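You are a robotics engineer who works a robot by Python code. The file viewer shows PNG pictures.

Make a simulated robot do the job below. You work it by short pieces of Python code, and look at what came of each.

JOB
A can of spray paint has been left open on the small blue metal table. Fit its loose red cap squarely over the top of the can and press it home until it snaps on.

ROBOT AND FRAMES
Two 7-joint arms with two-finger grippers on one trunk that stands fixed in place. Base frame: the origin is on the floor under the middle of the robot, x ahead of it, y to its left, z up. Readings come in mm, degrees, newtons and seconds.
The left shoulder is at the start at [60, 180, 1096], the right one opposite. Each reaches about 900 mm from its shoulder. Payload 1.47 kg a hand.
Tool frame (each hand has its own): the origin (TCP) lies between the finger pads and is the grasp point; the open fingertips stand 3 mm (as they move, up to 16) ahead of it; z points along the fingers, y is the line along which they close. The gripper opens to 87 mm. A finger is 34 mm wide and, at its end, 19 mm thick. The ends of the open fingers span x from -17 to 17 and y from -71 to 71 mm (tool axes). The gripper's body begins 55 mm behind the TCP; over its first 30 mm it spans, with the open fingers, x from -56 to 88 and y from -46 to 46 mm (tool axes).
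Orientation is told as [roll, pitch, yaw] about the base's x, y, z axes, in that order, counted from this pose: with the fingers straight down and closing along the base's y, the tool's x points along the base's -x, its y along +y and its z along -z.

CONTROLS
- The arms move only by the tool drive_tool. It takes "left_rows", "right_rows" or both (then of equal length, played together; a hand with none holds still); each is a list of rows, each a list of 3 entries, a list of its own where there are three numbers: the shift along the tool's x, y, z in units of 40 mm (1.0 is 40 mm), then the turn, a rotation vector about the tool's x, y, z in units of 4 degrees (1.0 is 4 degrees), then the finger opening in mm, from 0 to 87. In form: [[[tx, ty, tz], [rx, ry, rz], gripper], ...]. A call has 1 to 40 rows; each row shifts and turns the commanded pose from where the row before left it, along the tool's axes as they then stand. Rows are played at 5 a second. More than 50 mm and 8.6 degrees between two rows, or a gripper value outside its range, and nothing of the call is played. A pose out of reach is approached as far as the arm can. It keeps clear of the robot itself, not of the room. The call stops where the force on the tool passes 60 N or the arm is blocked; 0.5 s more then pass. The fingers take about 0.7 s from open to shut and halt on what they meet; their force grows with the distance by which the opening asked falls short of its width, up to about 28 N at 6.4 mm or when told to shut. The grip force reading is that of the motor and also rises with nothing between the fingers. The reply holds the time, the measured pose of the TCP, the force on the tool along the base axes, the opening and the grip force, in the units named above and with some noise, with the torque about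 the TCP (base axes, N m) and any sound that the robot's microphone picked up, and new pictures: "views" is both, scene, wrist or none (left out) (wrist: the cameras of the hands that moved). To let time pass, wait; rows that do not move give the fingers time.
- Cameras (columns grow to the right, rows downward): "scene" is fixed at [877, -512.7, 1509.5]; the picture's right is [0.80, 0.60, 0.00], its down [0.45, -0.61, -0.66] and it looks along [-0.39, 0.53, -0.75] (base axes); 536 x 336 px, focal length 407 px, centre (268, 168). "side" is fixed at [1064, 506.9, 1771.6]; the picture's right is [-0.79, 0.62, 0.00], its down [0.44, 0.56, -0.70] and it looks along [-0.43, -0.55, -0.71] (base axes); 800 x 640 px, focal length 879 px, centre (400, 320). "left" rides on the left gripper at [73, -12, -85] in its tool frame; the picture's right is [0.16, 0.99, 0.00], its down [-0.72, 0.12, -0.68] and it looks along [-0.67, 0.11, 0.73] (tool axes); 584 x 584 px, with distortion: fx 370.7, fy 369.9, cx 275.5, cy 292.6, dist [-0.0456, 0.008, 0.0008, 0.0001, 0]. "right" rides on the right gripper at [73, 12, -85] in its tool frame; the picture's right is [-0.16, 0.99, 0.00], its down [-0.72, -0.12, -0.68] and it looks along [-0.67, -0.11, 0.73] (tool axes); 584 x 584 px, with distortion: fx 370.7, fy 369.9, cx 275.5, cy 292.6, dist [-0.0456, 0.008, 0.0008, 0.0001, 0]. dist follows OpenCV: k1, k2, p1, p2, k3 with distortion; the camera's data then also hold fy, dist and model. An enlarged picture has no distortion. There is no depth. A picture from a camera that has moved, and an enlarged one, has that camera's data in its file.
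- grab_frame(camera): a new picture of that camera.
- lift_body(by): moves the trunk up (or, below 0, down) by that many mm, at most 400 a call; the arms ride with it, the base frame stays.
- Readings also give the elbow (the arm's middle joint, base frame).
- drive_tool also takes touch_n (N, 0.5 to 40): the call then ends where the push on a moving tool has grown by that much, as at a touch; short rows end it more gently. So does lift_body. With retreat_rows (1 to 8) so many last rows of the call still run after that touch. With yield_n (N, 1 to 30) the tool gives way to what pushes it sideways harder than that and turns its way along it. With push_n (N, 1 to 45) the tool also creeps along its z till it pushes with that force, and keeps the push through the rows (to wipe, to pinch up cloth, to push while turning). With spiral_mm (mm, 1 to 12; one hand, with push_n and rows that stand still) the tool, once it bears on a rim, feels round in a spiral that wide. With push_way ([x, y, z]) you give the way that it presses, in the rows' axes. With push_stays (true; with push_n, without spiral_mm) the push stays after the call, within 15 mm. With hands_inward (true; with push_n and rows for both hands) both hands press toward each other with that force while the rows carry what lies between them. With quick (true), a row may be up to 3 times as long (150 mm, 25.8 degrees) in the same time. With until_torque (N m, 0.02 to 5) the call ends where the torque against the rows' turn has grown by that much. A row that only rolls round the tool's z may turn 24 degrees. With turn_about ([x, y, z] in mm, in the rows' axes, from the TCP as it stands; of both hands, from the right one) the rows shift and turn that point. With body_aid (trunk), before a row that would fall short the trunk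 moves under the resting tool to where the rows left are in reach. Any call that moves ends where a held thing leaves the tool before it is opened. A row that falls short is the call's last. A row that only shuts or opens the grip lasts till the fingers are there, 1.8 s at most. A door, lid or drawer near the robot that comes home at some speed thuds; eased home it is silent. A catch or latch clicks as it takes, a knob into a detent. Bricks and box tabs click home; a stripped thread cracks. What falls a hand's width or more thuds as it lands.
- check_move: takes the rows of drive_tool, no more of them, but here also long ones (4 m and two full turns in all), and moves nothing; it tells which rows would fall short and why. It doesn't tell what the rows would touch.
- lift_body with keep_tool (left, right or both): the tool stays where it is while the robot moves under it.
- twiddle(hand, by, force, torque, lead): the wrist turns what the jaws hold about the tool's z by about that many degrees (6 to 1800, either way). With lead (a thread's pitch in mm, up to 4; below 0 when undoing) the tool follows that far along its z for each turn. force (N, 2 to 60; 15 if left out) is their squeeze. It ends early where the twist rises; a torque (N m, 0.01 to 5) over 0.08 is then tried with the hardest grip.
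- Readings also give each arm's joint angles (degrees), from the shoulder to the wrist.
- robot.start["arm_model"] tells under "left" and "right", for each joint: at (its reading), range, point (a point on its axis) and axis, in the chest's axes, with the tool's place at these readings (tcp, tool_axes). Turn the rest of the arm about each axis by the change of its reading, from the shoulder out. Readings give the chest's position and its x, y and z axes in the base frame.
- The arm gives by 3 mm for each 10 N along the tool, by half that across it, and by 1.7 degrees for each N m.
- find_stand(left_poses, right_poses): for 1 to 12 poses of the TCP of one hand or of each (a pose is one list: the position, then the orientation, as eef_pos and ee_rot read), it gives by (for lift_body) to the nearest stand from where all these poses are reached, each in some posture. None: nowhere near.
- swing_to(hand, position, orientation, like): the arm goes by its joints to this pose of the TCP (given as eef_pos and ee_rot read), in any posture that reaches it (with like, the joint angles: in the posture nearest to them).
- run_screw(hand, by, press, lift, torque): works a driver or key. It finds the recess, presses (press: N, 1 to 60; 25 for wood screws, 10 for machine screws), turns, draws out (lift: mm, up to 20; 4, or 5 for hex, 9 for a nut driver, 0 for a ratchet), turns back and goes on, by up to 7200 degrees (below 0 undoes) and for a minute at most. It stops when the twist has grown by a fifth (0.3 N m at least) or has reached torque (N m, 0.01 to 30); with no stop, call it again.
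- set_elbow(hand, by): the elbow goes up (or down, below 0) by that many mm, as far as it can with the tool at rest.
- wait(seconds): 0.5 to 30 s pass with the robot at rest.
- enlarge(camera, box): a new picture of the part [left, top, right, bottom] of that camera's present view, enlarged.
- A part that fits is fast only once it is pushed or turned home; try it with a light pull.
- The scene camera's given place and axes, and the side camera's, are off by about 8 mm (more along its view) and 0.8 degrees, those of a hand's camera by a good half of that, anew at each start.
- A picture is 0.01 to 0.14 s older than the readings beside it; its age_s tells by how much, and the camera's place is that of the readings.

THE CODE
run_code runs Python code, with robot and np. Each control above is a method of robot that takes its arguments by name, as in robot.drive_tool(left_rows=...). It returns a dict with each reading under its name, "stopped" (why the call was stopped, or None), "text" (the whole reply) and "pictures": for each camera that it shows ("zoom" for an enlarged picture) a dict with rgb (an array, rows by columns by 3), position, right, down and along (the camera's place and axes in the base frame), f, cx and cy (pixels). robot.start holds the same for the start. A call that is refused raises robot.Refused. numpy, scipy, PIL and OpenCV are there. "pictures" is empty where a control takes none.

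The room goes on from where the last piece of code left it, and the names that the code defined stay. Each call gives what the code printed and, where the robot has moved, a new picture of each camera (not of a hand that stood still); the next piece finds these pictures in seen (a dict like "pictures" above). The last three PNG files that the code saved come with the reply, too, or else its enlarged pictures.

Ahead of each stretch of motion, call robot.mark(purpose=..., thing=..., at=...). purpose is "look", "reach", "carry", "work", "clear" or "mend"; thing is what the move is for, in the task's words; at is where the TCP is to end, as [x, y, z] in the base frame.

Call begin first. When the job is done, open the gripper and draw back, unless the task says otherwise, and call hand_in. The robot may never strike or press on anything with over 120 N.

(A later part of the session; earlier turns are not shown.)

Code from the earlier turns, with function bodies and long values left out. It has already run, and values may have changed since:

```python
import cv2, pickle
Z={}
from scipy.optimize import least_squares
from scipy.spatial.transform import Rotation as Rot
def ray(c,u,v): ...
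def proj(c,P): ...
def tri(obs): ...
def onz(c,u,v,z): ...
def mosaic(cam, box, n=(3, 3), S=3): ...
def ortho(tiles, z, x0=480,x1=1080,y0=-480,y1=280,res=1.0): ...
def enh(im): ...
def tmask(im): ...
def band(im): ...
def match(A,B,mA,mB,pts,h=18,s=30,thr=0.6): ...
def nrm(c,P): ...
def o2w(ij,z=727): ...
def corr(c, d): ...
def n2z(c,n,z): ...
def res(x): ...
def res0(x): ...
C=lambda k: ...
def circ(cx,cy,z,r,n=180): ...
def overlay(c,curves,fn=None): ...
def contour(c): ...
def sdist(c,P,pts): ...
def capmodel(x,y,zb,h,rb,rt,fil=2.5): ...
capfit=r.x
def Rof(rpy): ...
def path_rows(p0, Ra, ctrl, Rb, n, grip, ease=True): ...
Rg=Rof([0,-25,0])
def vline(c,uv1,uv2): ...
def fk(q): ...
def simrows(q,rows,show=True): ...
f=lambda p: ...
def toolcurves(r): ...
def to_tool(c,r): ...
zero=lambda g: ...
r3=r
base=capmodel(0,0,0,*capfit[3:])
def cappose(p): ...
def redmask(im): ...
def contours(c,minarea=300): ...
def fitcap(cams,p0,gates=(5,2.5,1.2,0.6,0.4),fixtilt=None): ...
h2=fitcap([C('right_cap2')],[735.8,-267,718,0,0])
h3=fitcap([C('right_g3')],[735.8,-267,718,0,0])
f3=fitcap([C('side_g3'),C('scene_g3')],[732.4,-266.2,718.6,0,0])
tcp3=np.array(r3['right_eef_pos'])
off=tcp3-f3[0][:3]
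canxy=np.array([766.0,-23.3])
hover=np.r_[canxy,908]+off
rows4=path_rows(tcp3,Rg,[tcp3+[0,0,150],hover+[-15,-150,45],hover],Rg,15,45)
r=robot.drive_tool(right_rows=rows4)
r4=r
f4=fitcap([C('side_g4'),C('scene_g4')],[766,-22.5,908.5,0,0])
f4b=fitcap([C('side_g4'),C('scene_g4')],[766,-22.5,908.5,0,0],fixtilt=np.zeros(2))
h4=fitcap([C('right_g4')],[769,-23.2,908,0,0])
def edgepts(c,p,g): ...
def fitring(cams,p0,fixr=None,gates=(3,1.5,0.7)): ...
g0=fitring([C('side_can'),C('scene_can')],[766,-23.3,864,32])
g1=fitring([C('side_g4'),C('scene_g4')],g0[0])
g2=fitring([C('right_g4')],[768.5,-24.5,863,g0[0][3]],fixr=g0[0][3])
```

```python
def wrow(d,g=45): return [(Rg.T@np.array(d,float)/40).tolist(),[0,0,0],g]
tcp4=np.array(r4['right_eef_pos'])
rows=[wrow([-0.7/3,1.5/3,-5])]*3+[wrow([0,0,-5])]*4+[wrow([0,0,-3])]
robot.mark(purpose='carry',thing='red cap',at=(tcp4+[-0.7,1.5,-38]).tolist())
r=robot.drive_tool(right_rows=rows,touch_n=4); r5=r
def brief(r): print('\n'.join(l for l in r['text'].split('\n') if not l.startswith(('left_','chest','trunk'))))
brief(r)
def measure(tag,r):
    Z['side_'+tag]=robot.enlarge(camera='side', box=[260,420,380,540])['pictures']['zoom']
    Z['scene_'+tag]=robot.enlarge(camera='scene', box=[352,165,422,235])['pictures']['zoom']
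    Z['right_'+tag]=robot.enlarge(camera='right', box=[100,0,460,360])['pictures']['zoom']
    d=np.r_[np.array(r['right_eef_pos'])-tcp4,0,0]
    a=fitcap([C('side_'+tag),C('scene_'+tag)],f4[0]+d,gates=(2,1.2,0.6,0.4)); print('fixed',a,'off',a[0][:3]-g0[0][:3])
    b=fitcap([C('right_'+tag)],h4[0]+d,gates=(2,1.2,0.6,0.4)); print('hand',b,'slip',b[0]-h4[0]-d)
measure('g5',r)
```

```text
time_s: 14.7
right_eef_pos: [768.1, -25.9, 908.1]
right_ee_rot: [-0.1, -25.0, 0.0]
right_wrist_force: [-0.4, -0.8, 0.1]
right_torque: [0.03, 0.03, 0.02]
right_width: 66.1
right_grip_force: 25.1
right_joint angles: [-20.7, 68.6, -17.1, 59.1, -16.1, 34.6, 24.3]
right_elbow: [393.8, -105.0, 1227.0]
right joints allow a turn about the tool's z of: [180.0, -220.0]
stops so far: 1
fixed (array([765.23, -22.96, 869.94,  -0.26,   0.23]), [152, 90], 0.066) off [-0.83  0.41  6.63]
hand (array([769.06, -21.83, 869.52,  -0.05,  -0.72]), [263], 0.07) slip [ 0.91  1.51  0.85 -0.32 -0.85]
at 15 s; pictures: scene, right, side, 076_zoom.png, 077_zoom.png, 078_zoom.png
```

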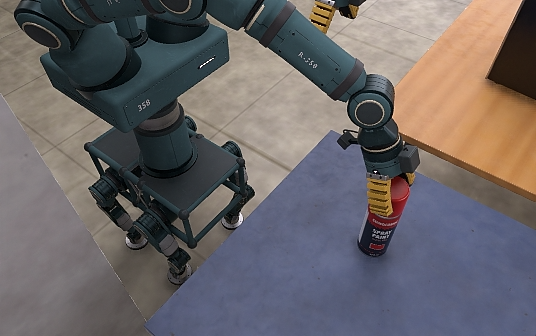

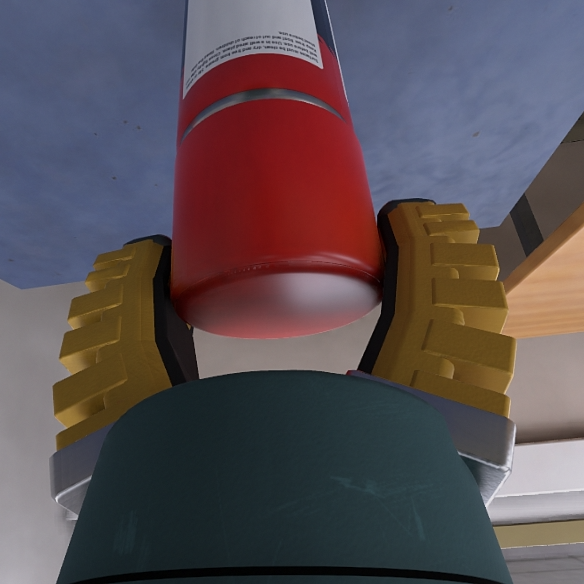

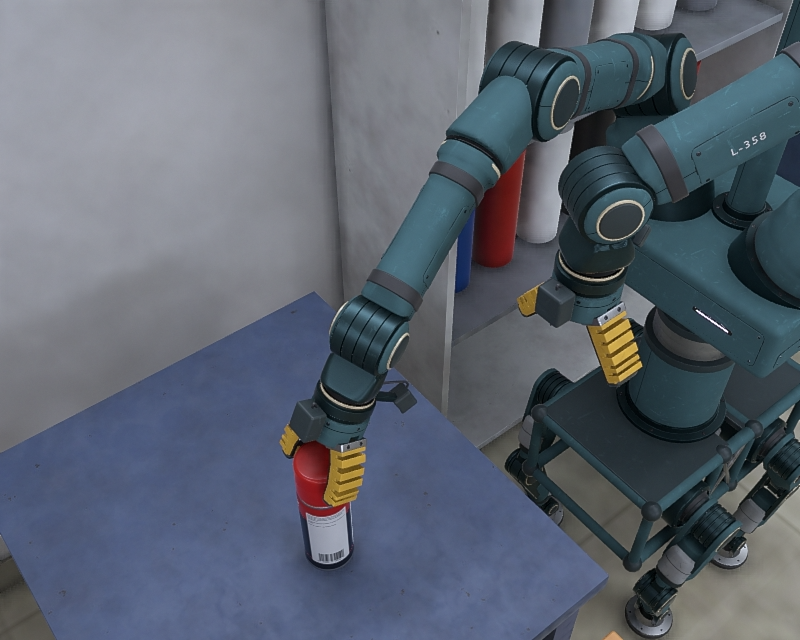

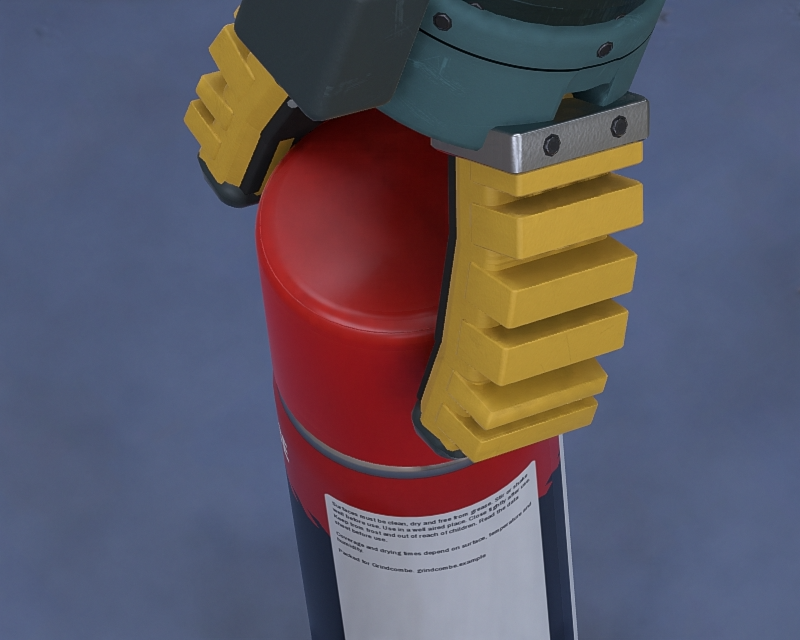

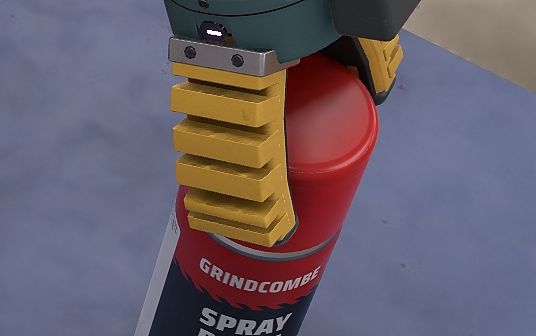

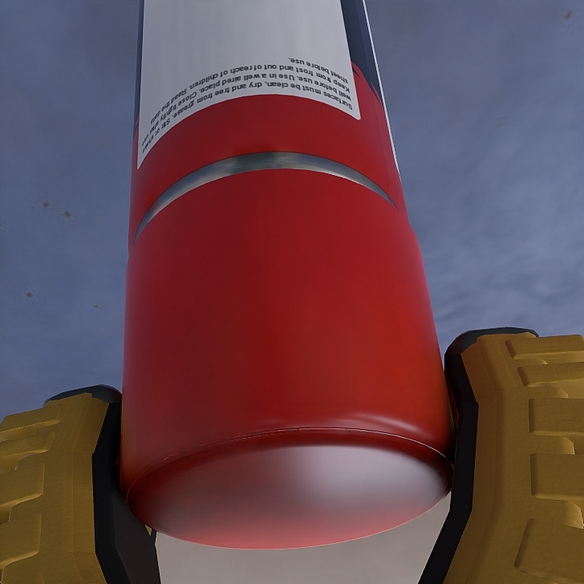

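```python
def contours(c,minarea=300):
    m=redmask(c['rgb']); cs,_=cv2.findContours(m,cv2.RETR_LIST,cv2.CHAIN_APPROX_NONE)
    k=np.vstack([x[:,0] for x in cs if cv2.contourArea(x)>minarea]).astype(float); h,w=m.shape
    return k[(k[:,0]>2)&(k[:,0]<w-3)&(k[:,1]>2)&(k[:,1]<h-3)]+0.5
a=fitcap([C('side_g5'),C('scene_g5')],[765.3,-23,870,0,0],gates=(1.2,0.6,0.4)); print(a,a[0][:3]-g0[0][:3])
b=fitcap([C('right_g5')],h4[0]+np.r_[np.array(r5['right_eef_pos'])-tcp4,0,0],gates=(1.2,0.6,0.4))
g=fitring([C('right_g5')],np.r_[b[0][:3]+[0.3,-0.3,-6],31.08],fixr=31.08,gates=(1.5,0.7)); print(b,g,b[0][:3]-g[0][:3])
e=0.5*((a[0][:2]-g0[0][:2])+(b[0][:2]-g[0][:2])); e=np.clip(e,-0.8,0.8); print(e)
rows=[wrow([-e[0]/2,-e[1]/2,-1.2])]*2+[wrow([0,0,-1.2])]*10
robot.mark(purpose='work',thing='red cap on the can',at=[768.6,-26,898])
r=robot.drive_tool(right_rows=rows,touch_n=6); r6=r; brief(r)
measure('g6',r)
```

```text
(array([765.23, -22.96, 869.94,  -0.26,   0.23]), [152, 90], 0.066) [-0.83  0.41  6.63]
(array([768.63, -22.31, 869.67,   0.97,  -0.56]), [160], 0.076) (array([769.61, -22.48, 863.22,  31.08]), [150], 0.051) [-0.98  0.18  6.45]
[-0.8   0.29]
time_s: 16.7
right_eef_pos: [768.5, -25.8, 905.9]
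right_ee_rot: [-0.1, -25.0, 0.0]
right_wrist_force: [-0.4, 0.1, 1.1]
right_torque: [0.01, 0.0, -0.01]
right_width: 66.1
right_grip_force: 25.1
right_joint angles: [-20.5, 68.9, -17.1, 58.9, -16.0, 34.4, 24.3]
right_elbow: [391.8, -107.2, 1224.2]
right joints allow a turn about the tool's z of: [180.0, -220.0]
stops so far: 1
stopped in row 7 (right hand): the force on the tool changed by as much as was asked; the commanded pose now lies on the row's line, as far along as the tool got
fixed (array([765.95, -23.48, 866.65,   0.14,   0.05]), [131, 58], 0.078) off [-0.11 -0.12  3.34]
hand (array([768.5 , -22.57, 866.95,   0.16,   0.2 ]), [352], 0.07) slip [-0.04  0.67  0.47 -0.11  0.07]
at 17 s; pictures: scene, side, 081_zoom.png, 082_zoom.png, 083_zoom.png
```

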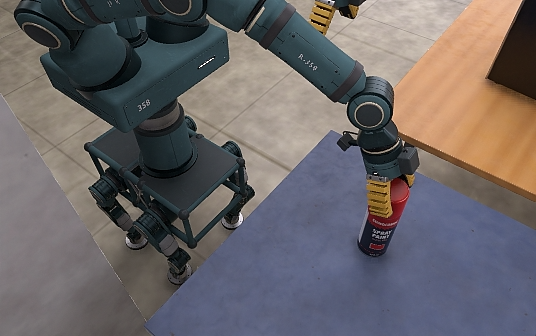

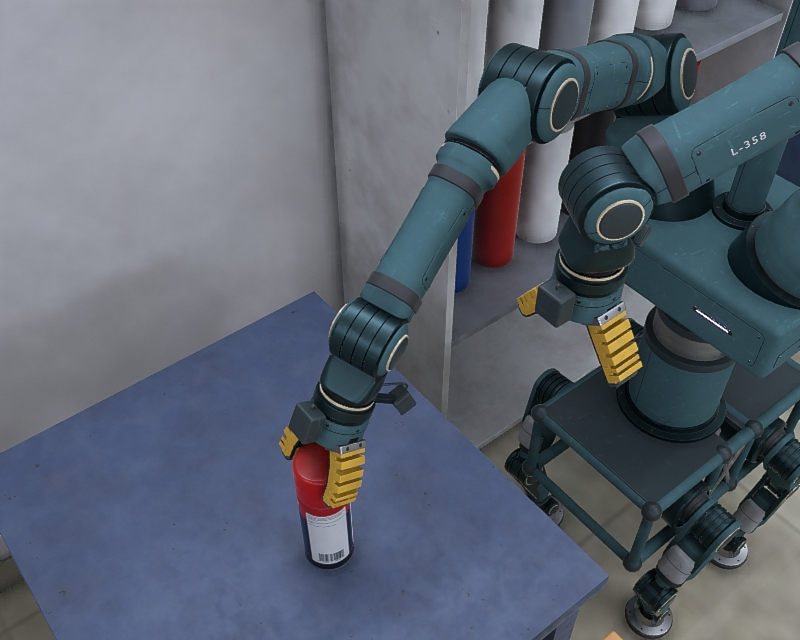

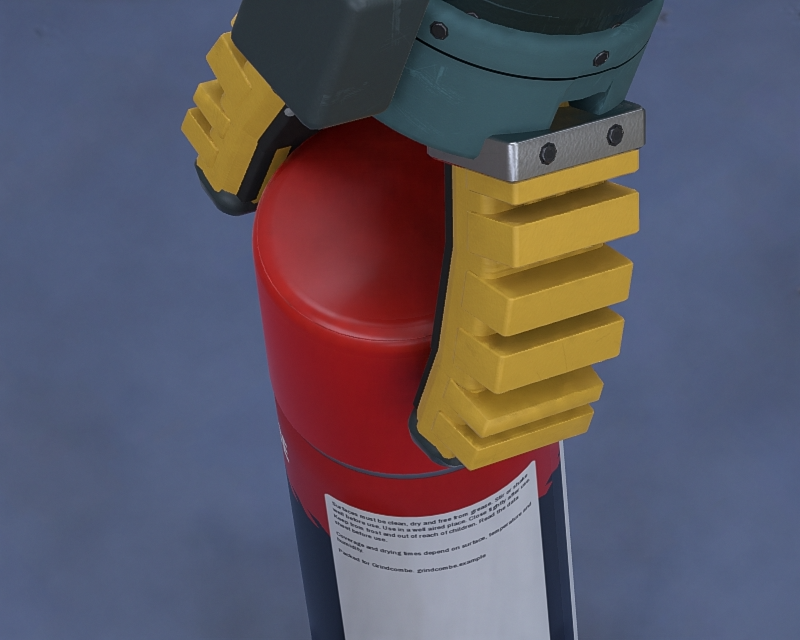

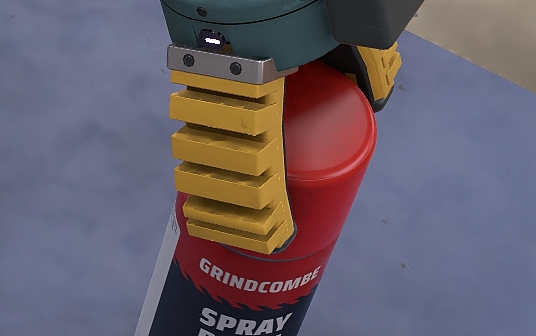

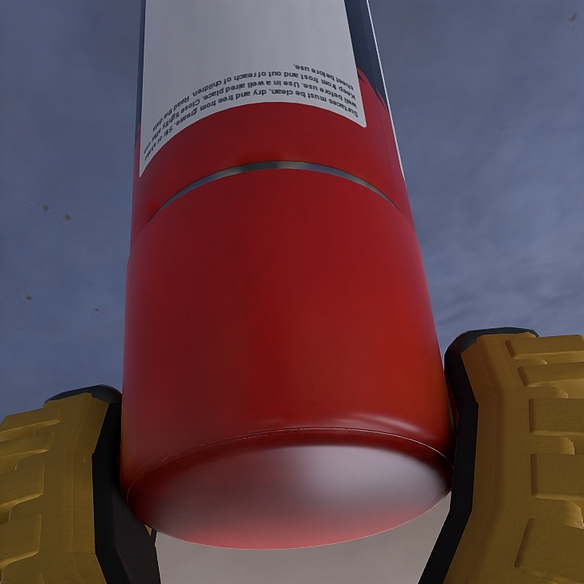

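```python
robot.mark(purpose='work',thing='red cap on the can',at=[768.5,-25.8,902])
rows=[wrow([0.28,0,-1.5])]*5+[zero(45)]*2
r=robot.drive_tool(right_rows=rows); r7=r; brief(r)
measure('g7',r)
```

```text
time_s: 18.2
right_eef_pos: [769.8, -25.2, 904.8]
right_ee_rot: [0.1, -25.1, 0.0]
right_wrist_force: [-2.3, -1.2, 12.4]
right_mean force: [-2.88, -0.68, 11.8]
right_torque: [-0.08, 0.15, -0.03]
right_width: 65.8
right_grip_force: 25.1
right_joint angles: [-20.4, 69.3, -17.1, 58.3, -16.0, 34.4, 24.2]
right_elbow: [395.1, -104.6, 1223.1]
right joints allow a turn about the tool's z of: [180.0, -220.0]
stops so far: 1
fixed (array([766.75, -23.19, 866.29,  -0.11,   0.14]), [99, 60], 0.087) off [0.69 0.18 2.99]
hand (array([770.64, -22.53, 866.68,  -0.84,  -2.85]), [325], 0.119) slip [ 0.79  0.11  1.31 -1.11 -2.98]
at 18 s; pictures: scene, side, 086_zoom.png, 087_zoom.png, 088_zoom.png
```

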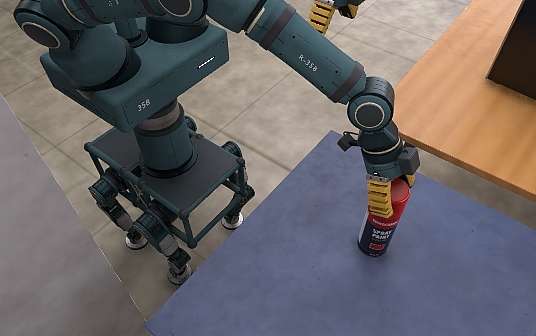

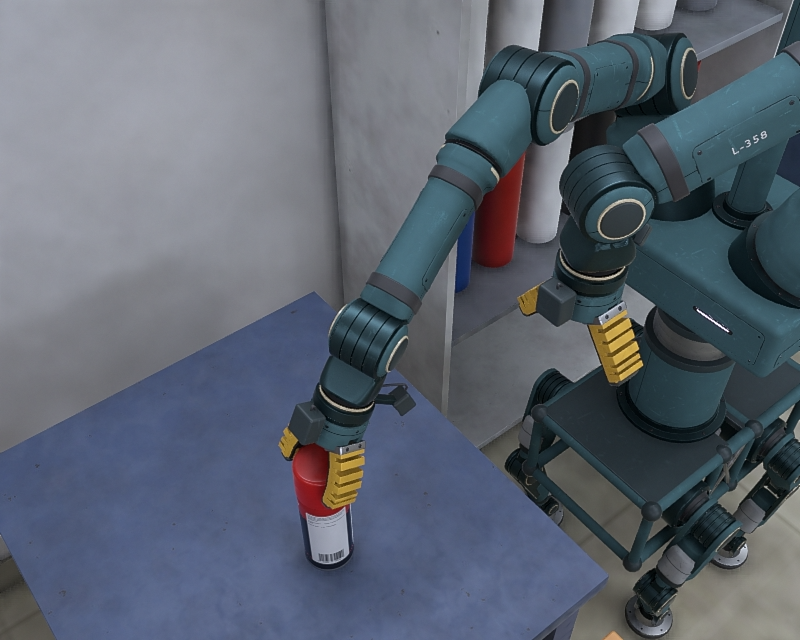

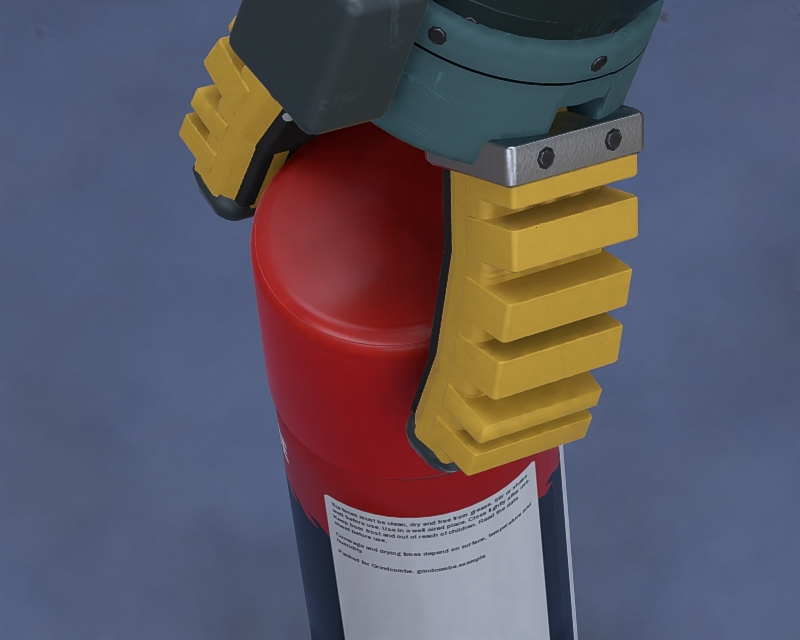

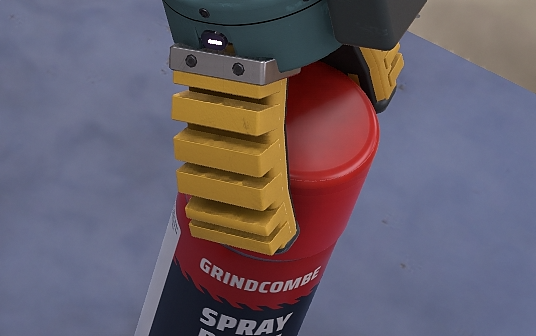

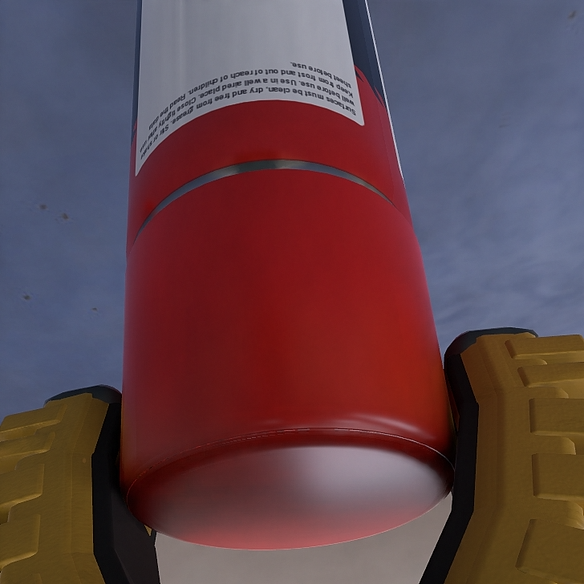

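```python
rows=[wrow([-0.4,-0.15,-1.5])]*2+[wrow([0,0,-1.5])]*3+[zero(45)]*2
r=robot.drive_tool(right_rows=rows); r8=r; brief(r)
measure('g8',r)
```

```text
time_s: 19.7
right_eef_pos: [770.0, -25.5, 901.6]
right_ee_rot: [0.0, -25.2, 0.0]
right_wrist_force: [-4.4, -1.2, 19.2]
right_mean force: [-3.59, -1.65, 19.41]
right_torque: [-0.03, 0.13, -0.02]
right_width: 66.6
right_grip_force: 25.2
right_joint angles: [-20.3, 69.6, -17.2, 58.5, -16.0, 33.8, 24.4]
right_elbow: [398.8, -107.7, 1225.8]
right joints allow a turn about the tool's z of: [180.0, -220.0]
heard: snap
stops so far: 1
fixed (array([766.56, -23.14, 865.62,  -0.07,   0.22]), [89, 63], 0.083) off [0.5  0.23 2.32]
hand (array([768.86, -22.51, 865.02,   0.13,   0.02]), [327], 0.079) slip [-1.19  0.43  2.85 -0.14 -0.11]
at 20 s; pictures: scene, right, side, 091_zoom.png, 092_zoom.png, 093_zoom.png
```

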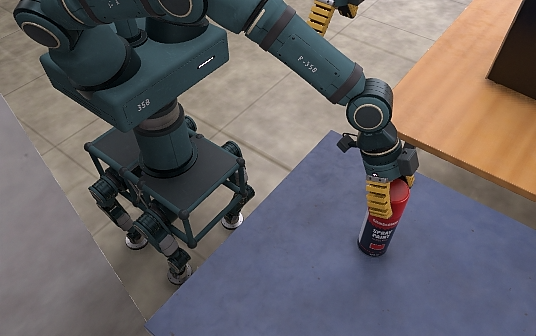

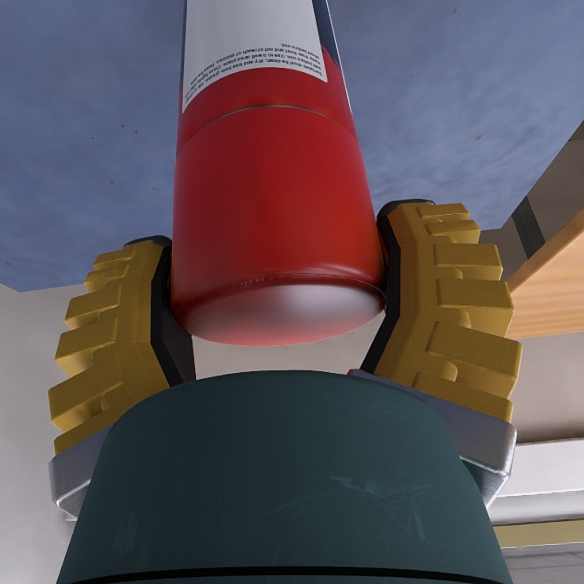

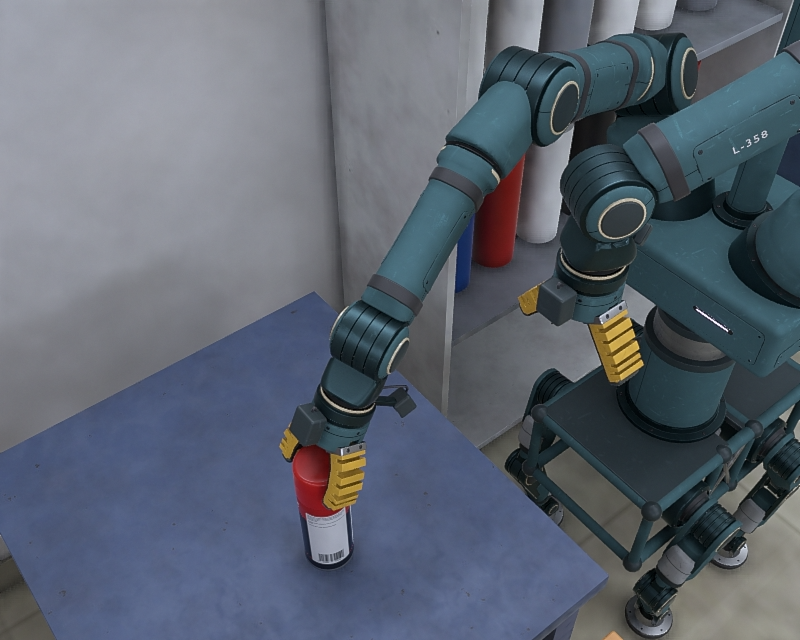

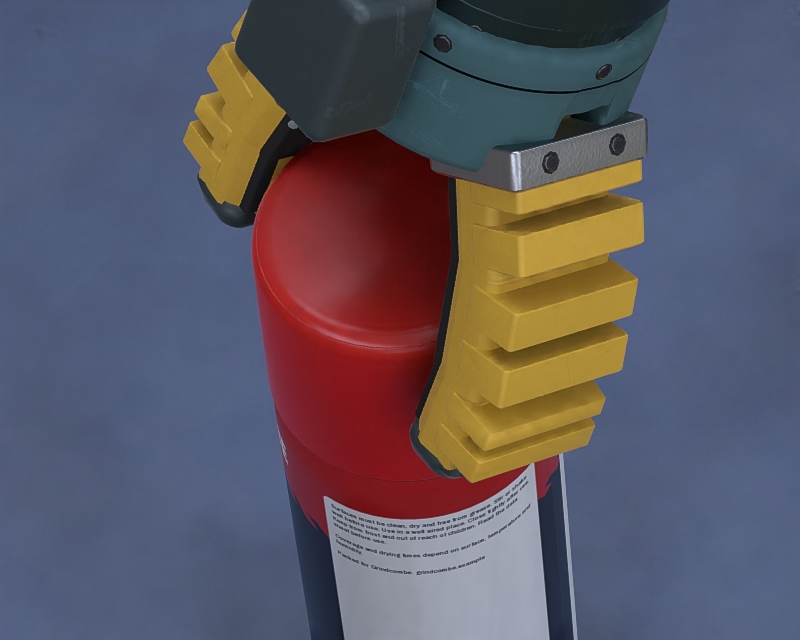

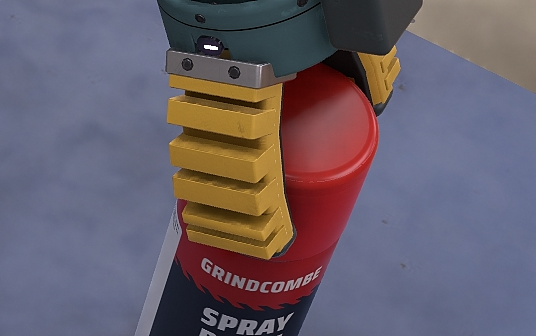

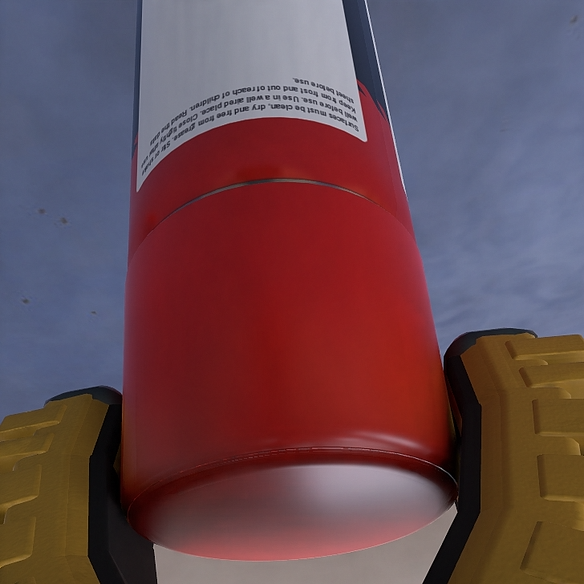

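```python
robot.mark(purpose='work',thing='red cap on the can, light pull',at=[769.3,-25.8,905])
rows=[wrow([0,0,3.5])]*3+[wrow([0,0,2.5]),wrow([0,0,1.5])]+[zero(45)]*3
r=robot.drive_tool(right_rows=rows); r9=r; brief(r)
measure('g9',r)
```

```text
time_s: 21.5
right_eef_pos: [770.2, -27.5, 903.4]
right_ee_rot: [-0.1, -24.9, -0.1]
right_wrist_force: [-0.3, 1.1, -3.9]
right_mean force: [0.03, -0.29, -3.95]
right_torque: [0.03, -0.05, -0.01]
right_width: 66.9
right_grip_force: 24.7
right_joint angles: [-20.4, 69.3, -17.1, 58.5, -16.0, 34.4, 24.2]
right_elbow: [396.2, -105.9, 1224.6]
right joints allow a turn about the tool's z of: [180.0, -220.0]
stops so far: 1
fixed (array([767.68, -23.74, 866.62,  -0.14,   0.27]), [91, 63], 0.086) off [ 1.62 -0.37  3.31]
hand (array([771.16, -22.52, 865.5 ,   1.1 ,  -2.12]), [181], 0.144) slip [ 0.91  2.42  1.53  0.83 -2.26]
at 21 s; pictures: scene, side, 096_zoom.png, 097_zoom.png, 098_zoom.png
```

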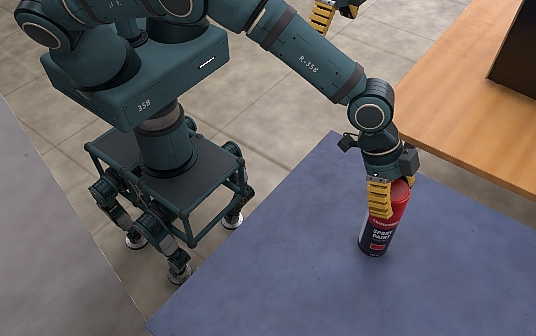

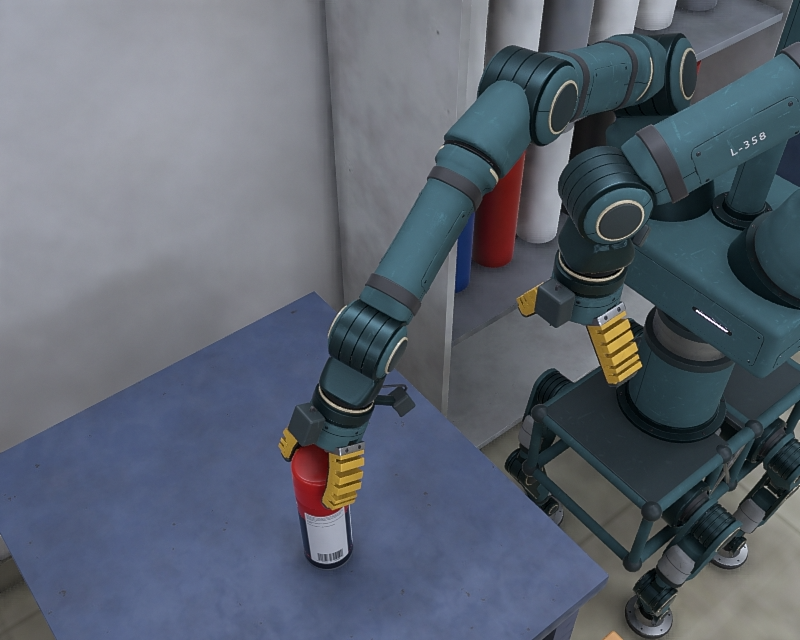

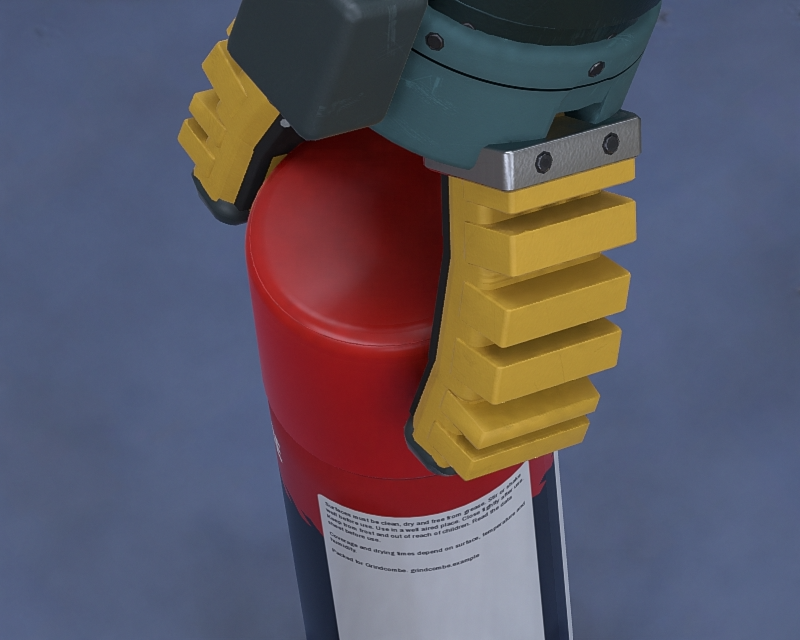

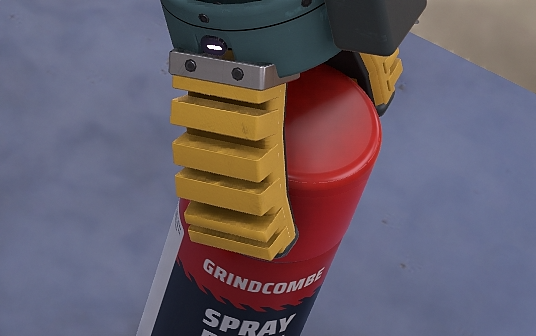

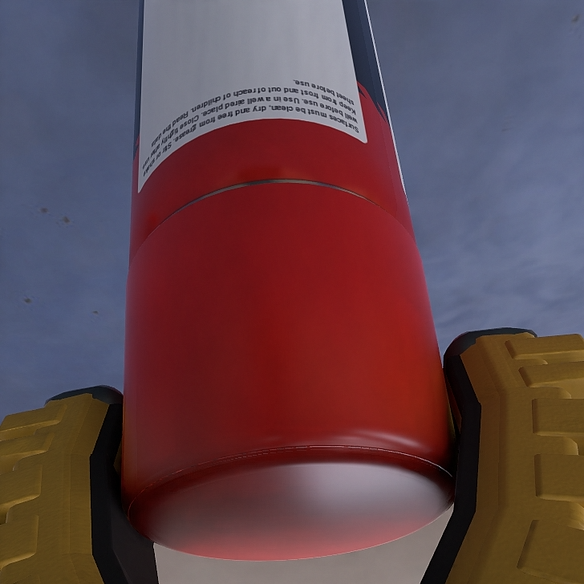

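```python
robot.mark(purpose='carry',thing='capped can, back on the table',at=[770,-27,902])
r=robot.drive_tool(right_rows=[wrow([0,0,-2]),wrow([0,0,-2])]); brief(r)
assert r['right_wrist_force'][2]>-2.0
p0=np.array(r['right_eef_pos']); end=p0-120*Rg[:,2]
robot.mark(purpose='clear',thing='capped can',at=end.tolist())
rows=[zero(66),zero(76),zero(87),zero(87)]+path_rows(p0,Rg,[end],Rg,8,87)
r=robot.drive_tool(right_rows=rows); r10=r; brief(r)
Z['side_end']=robot.enlarge(camera='side', box=[255,435,395,580])['pictures']['zoom']
Z['scene_end']=robot.enlarge(camera='scene', box=[340,168,425,262])['pictures']['zoom']
a=fitcap([C('side_end'),C('scene_end')],[767.5,-23.7,865.6,0,0],gates=(2,1.2,0.6,0.4)); print(a)
```

```text
time_s: 22.5
right_eef_pos: [771.1, -26.1, 901.7]
right_ee_rot: [0.0, -25.0, 0.0]
right_wrist_force: [-2.1, -0.8, 2.4]
right_torque: [-0.01, 0.01, -0.01]
right_width: 66.9
right_grip_force: 24.8
right_joint angles: [-20.3, 69.5, -17.1, 58.3, -16.0, 34.3, 24.2]
right_elbow: [397.0, -105.8, 1222.3]
right joints allow a turn about the tool's z of: [180.0, -220.0]
stops so far: 1
time_s: 27.1
right_eef_pos: [718.3, -26.1, 1008.7]
right_ee_rot: [0.0, -25.2, 0.0]
right_wrist_force: [0.5, 0.1, 0.1]
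right_torque: [-0.01, 0.03, 0.0]
right_width: 87.1
right_grip_force: 0.0
right_joint angles: [-28.0, 53.3, -19.5, 74.2, -17.0, 36.3, 26.3]
right_elbow: [342.0, -120.2, 1321.0]
right joints allow a turn about the tool's z of: [190.0, -220.0]
stops so far: 1
(array([767.62, -23.89, 865.37,  -0.03,   0.12]), [190, 98], 0.087)
at 27 s; pictures: scene, right, side, 102_zoom.png, 103_zoom.png
```

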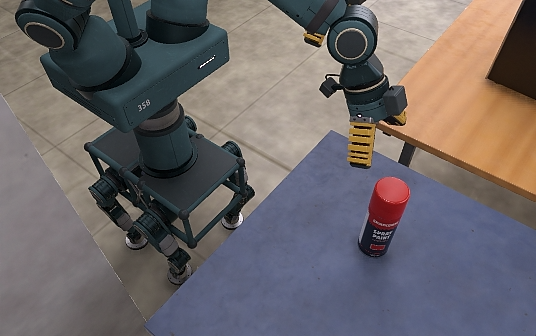

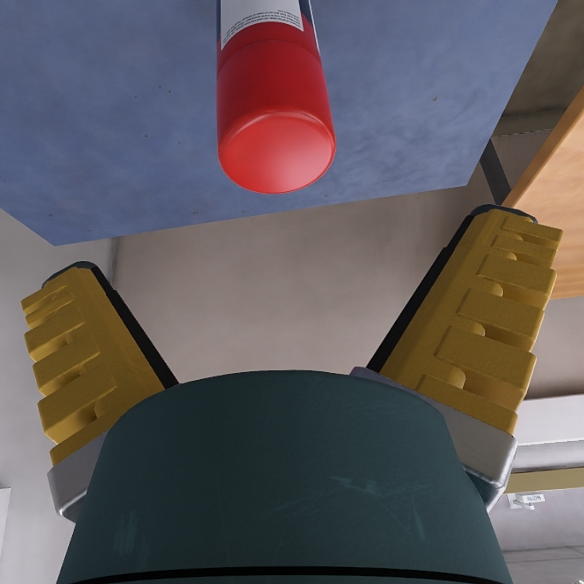

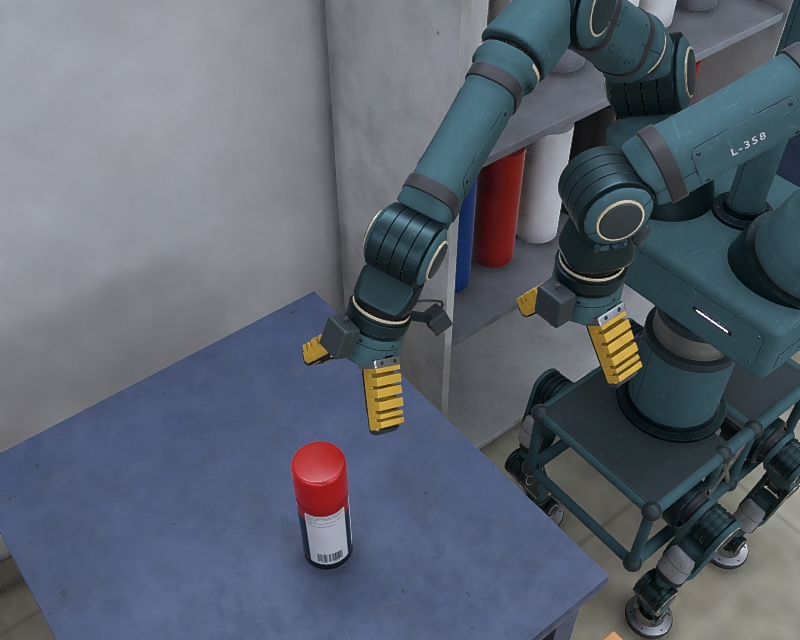

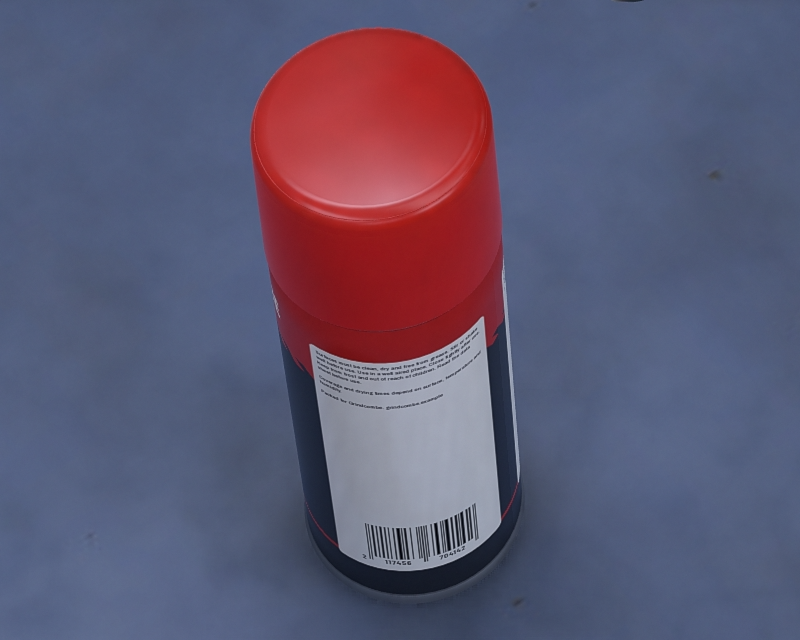

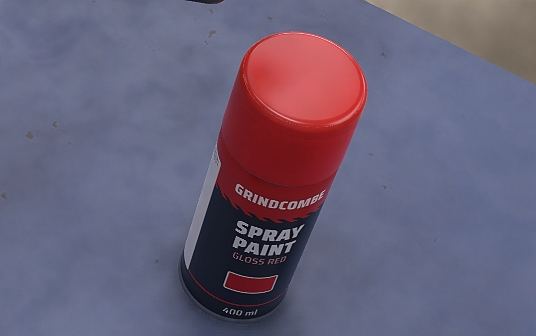

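Request:
hand_in()

```text
Handed in.
```

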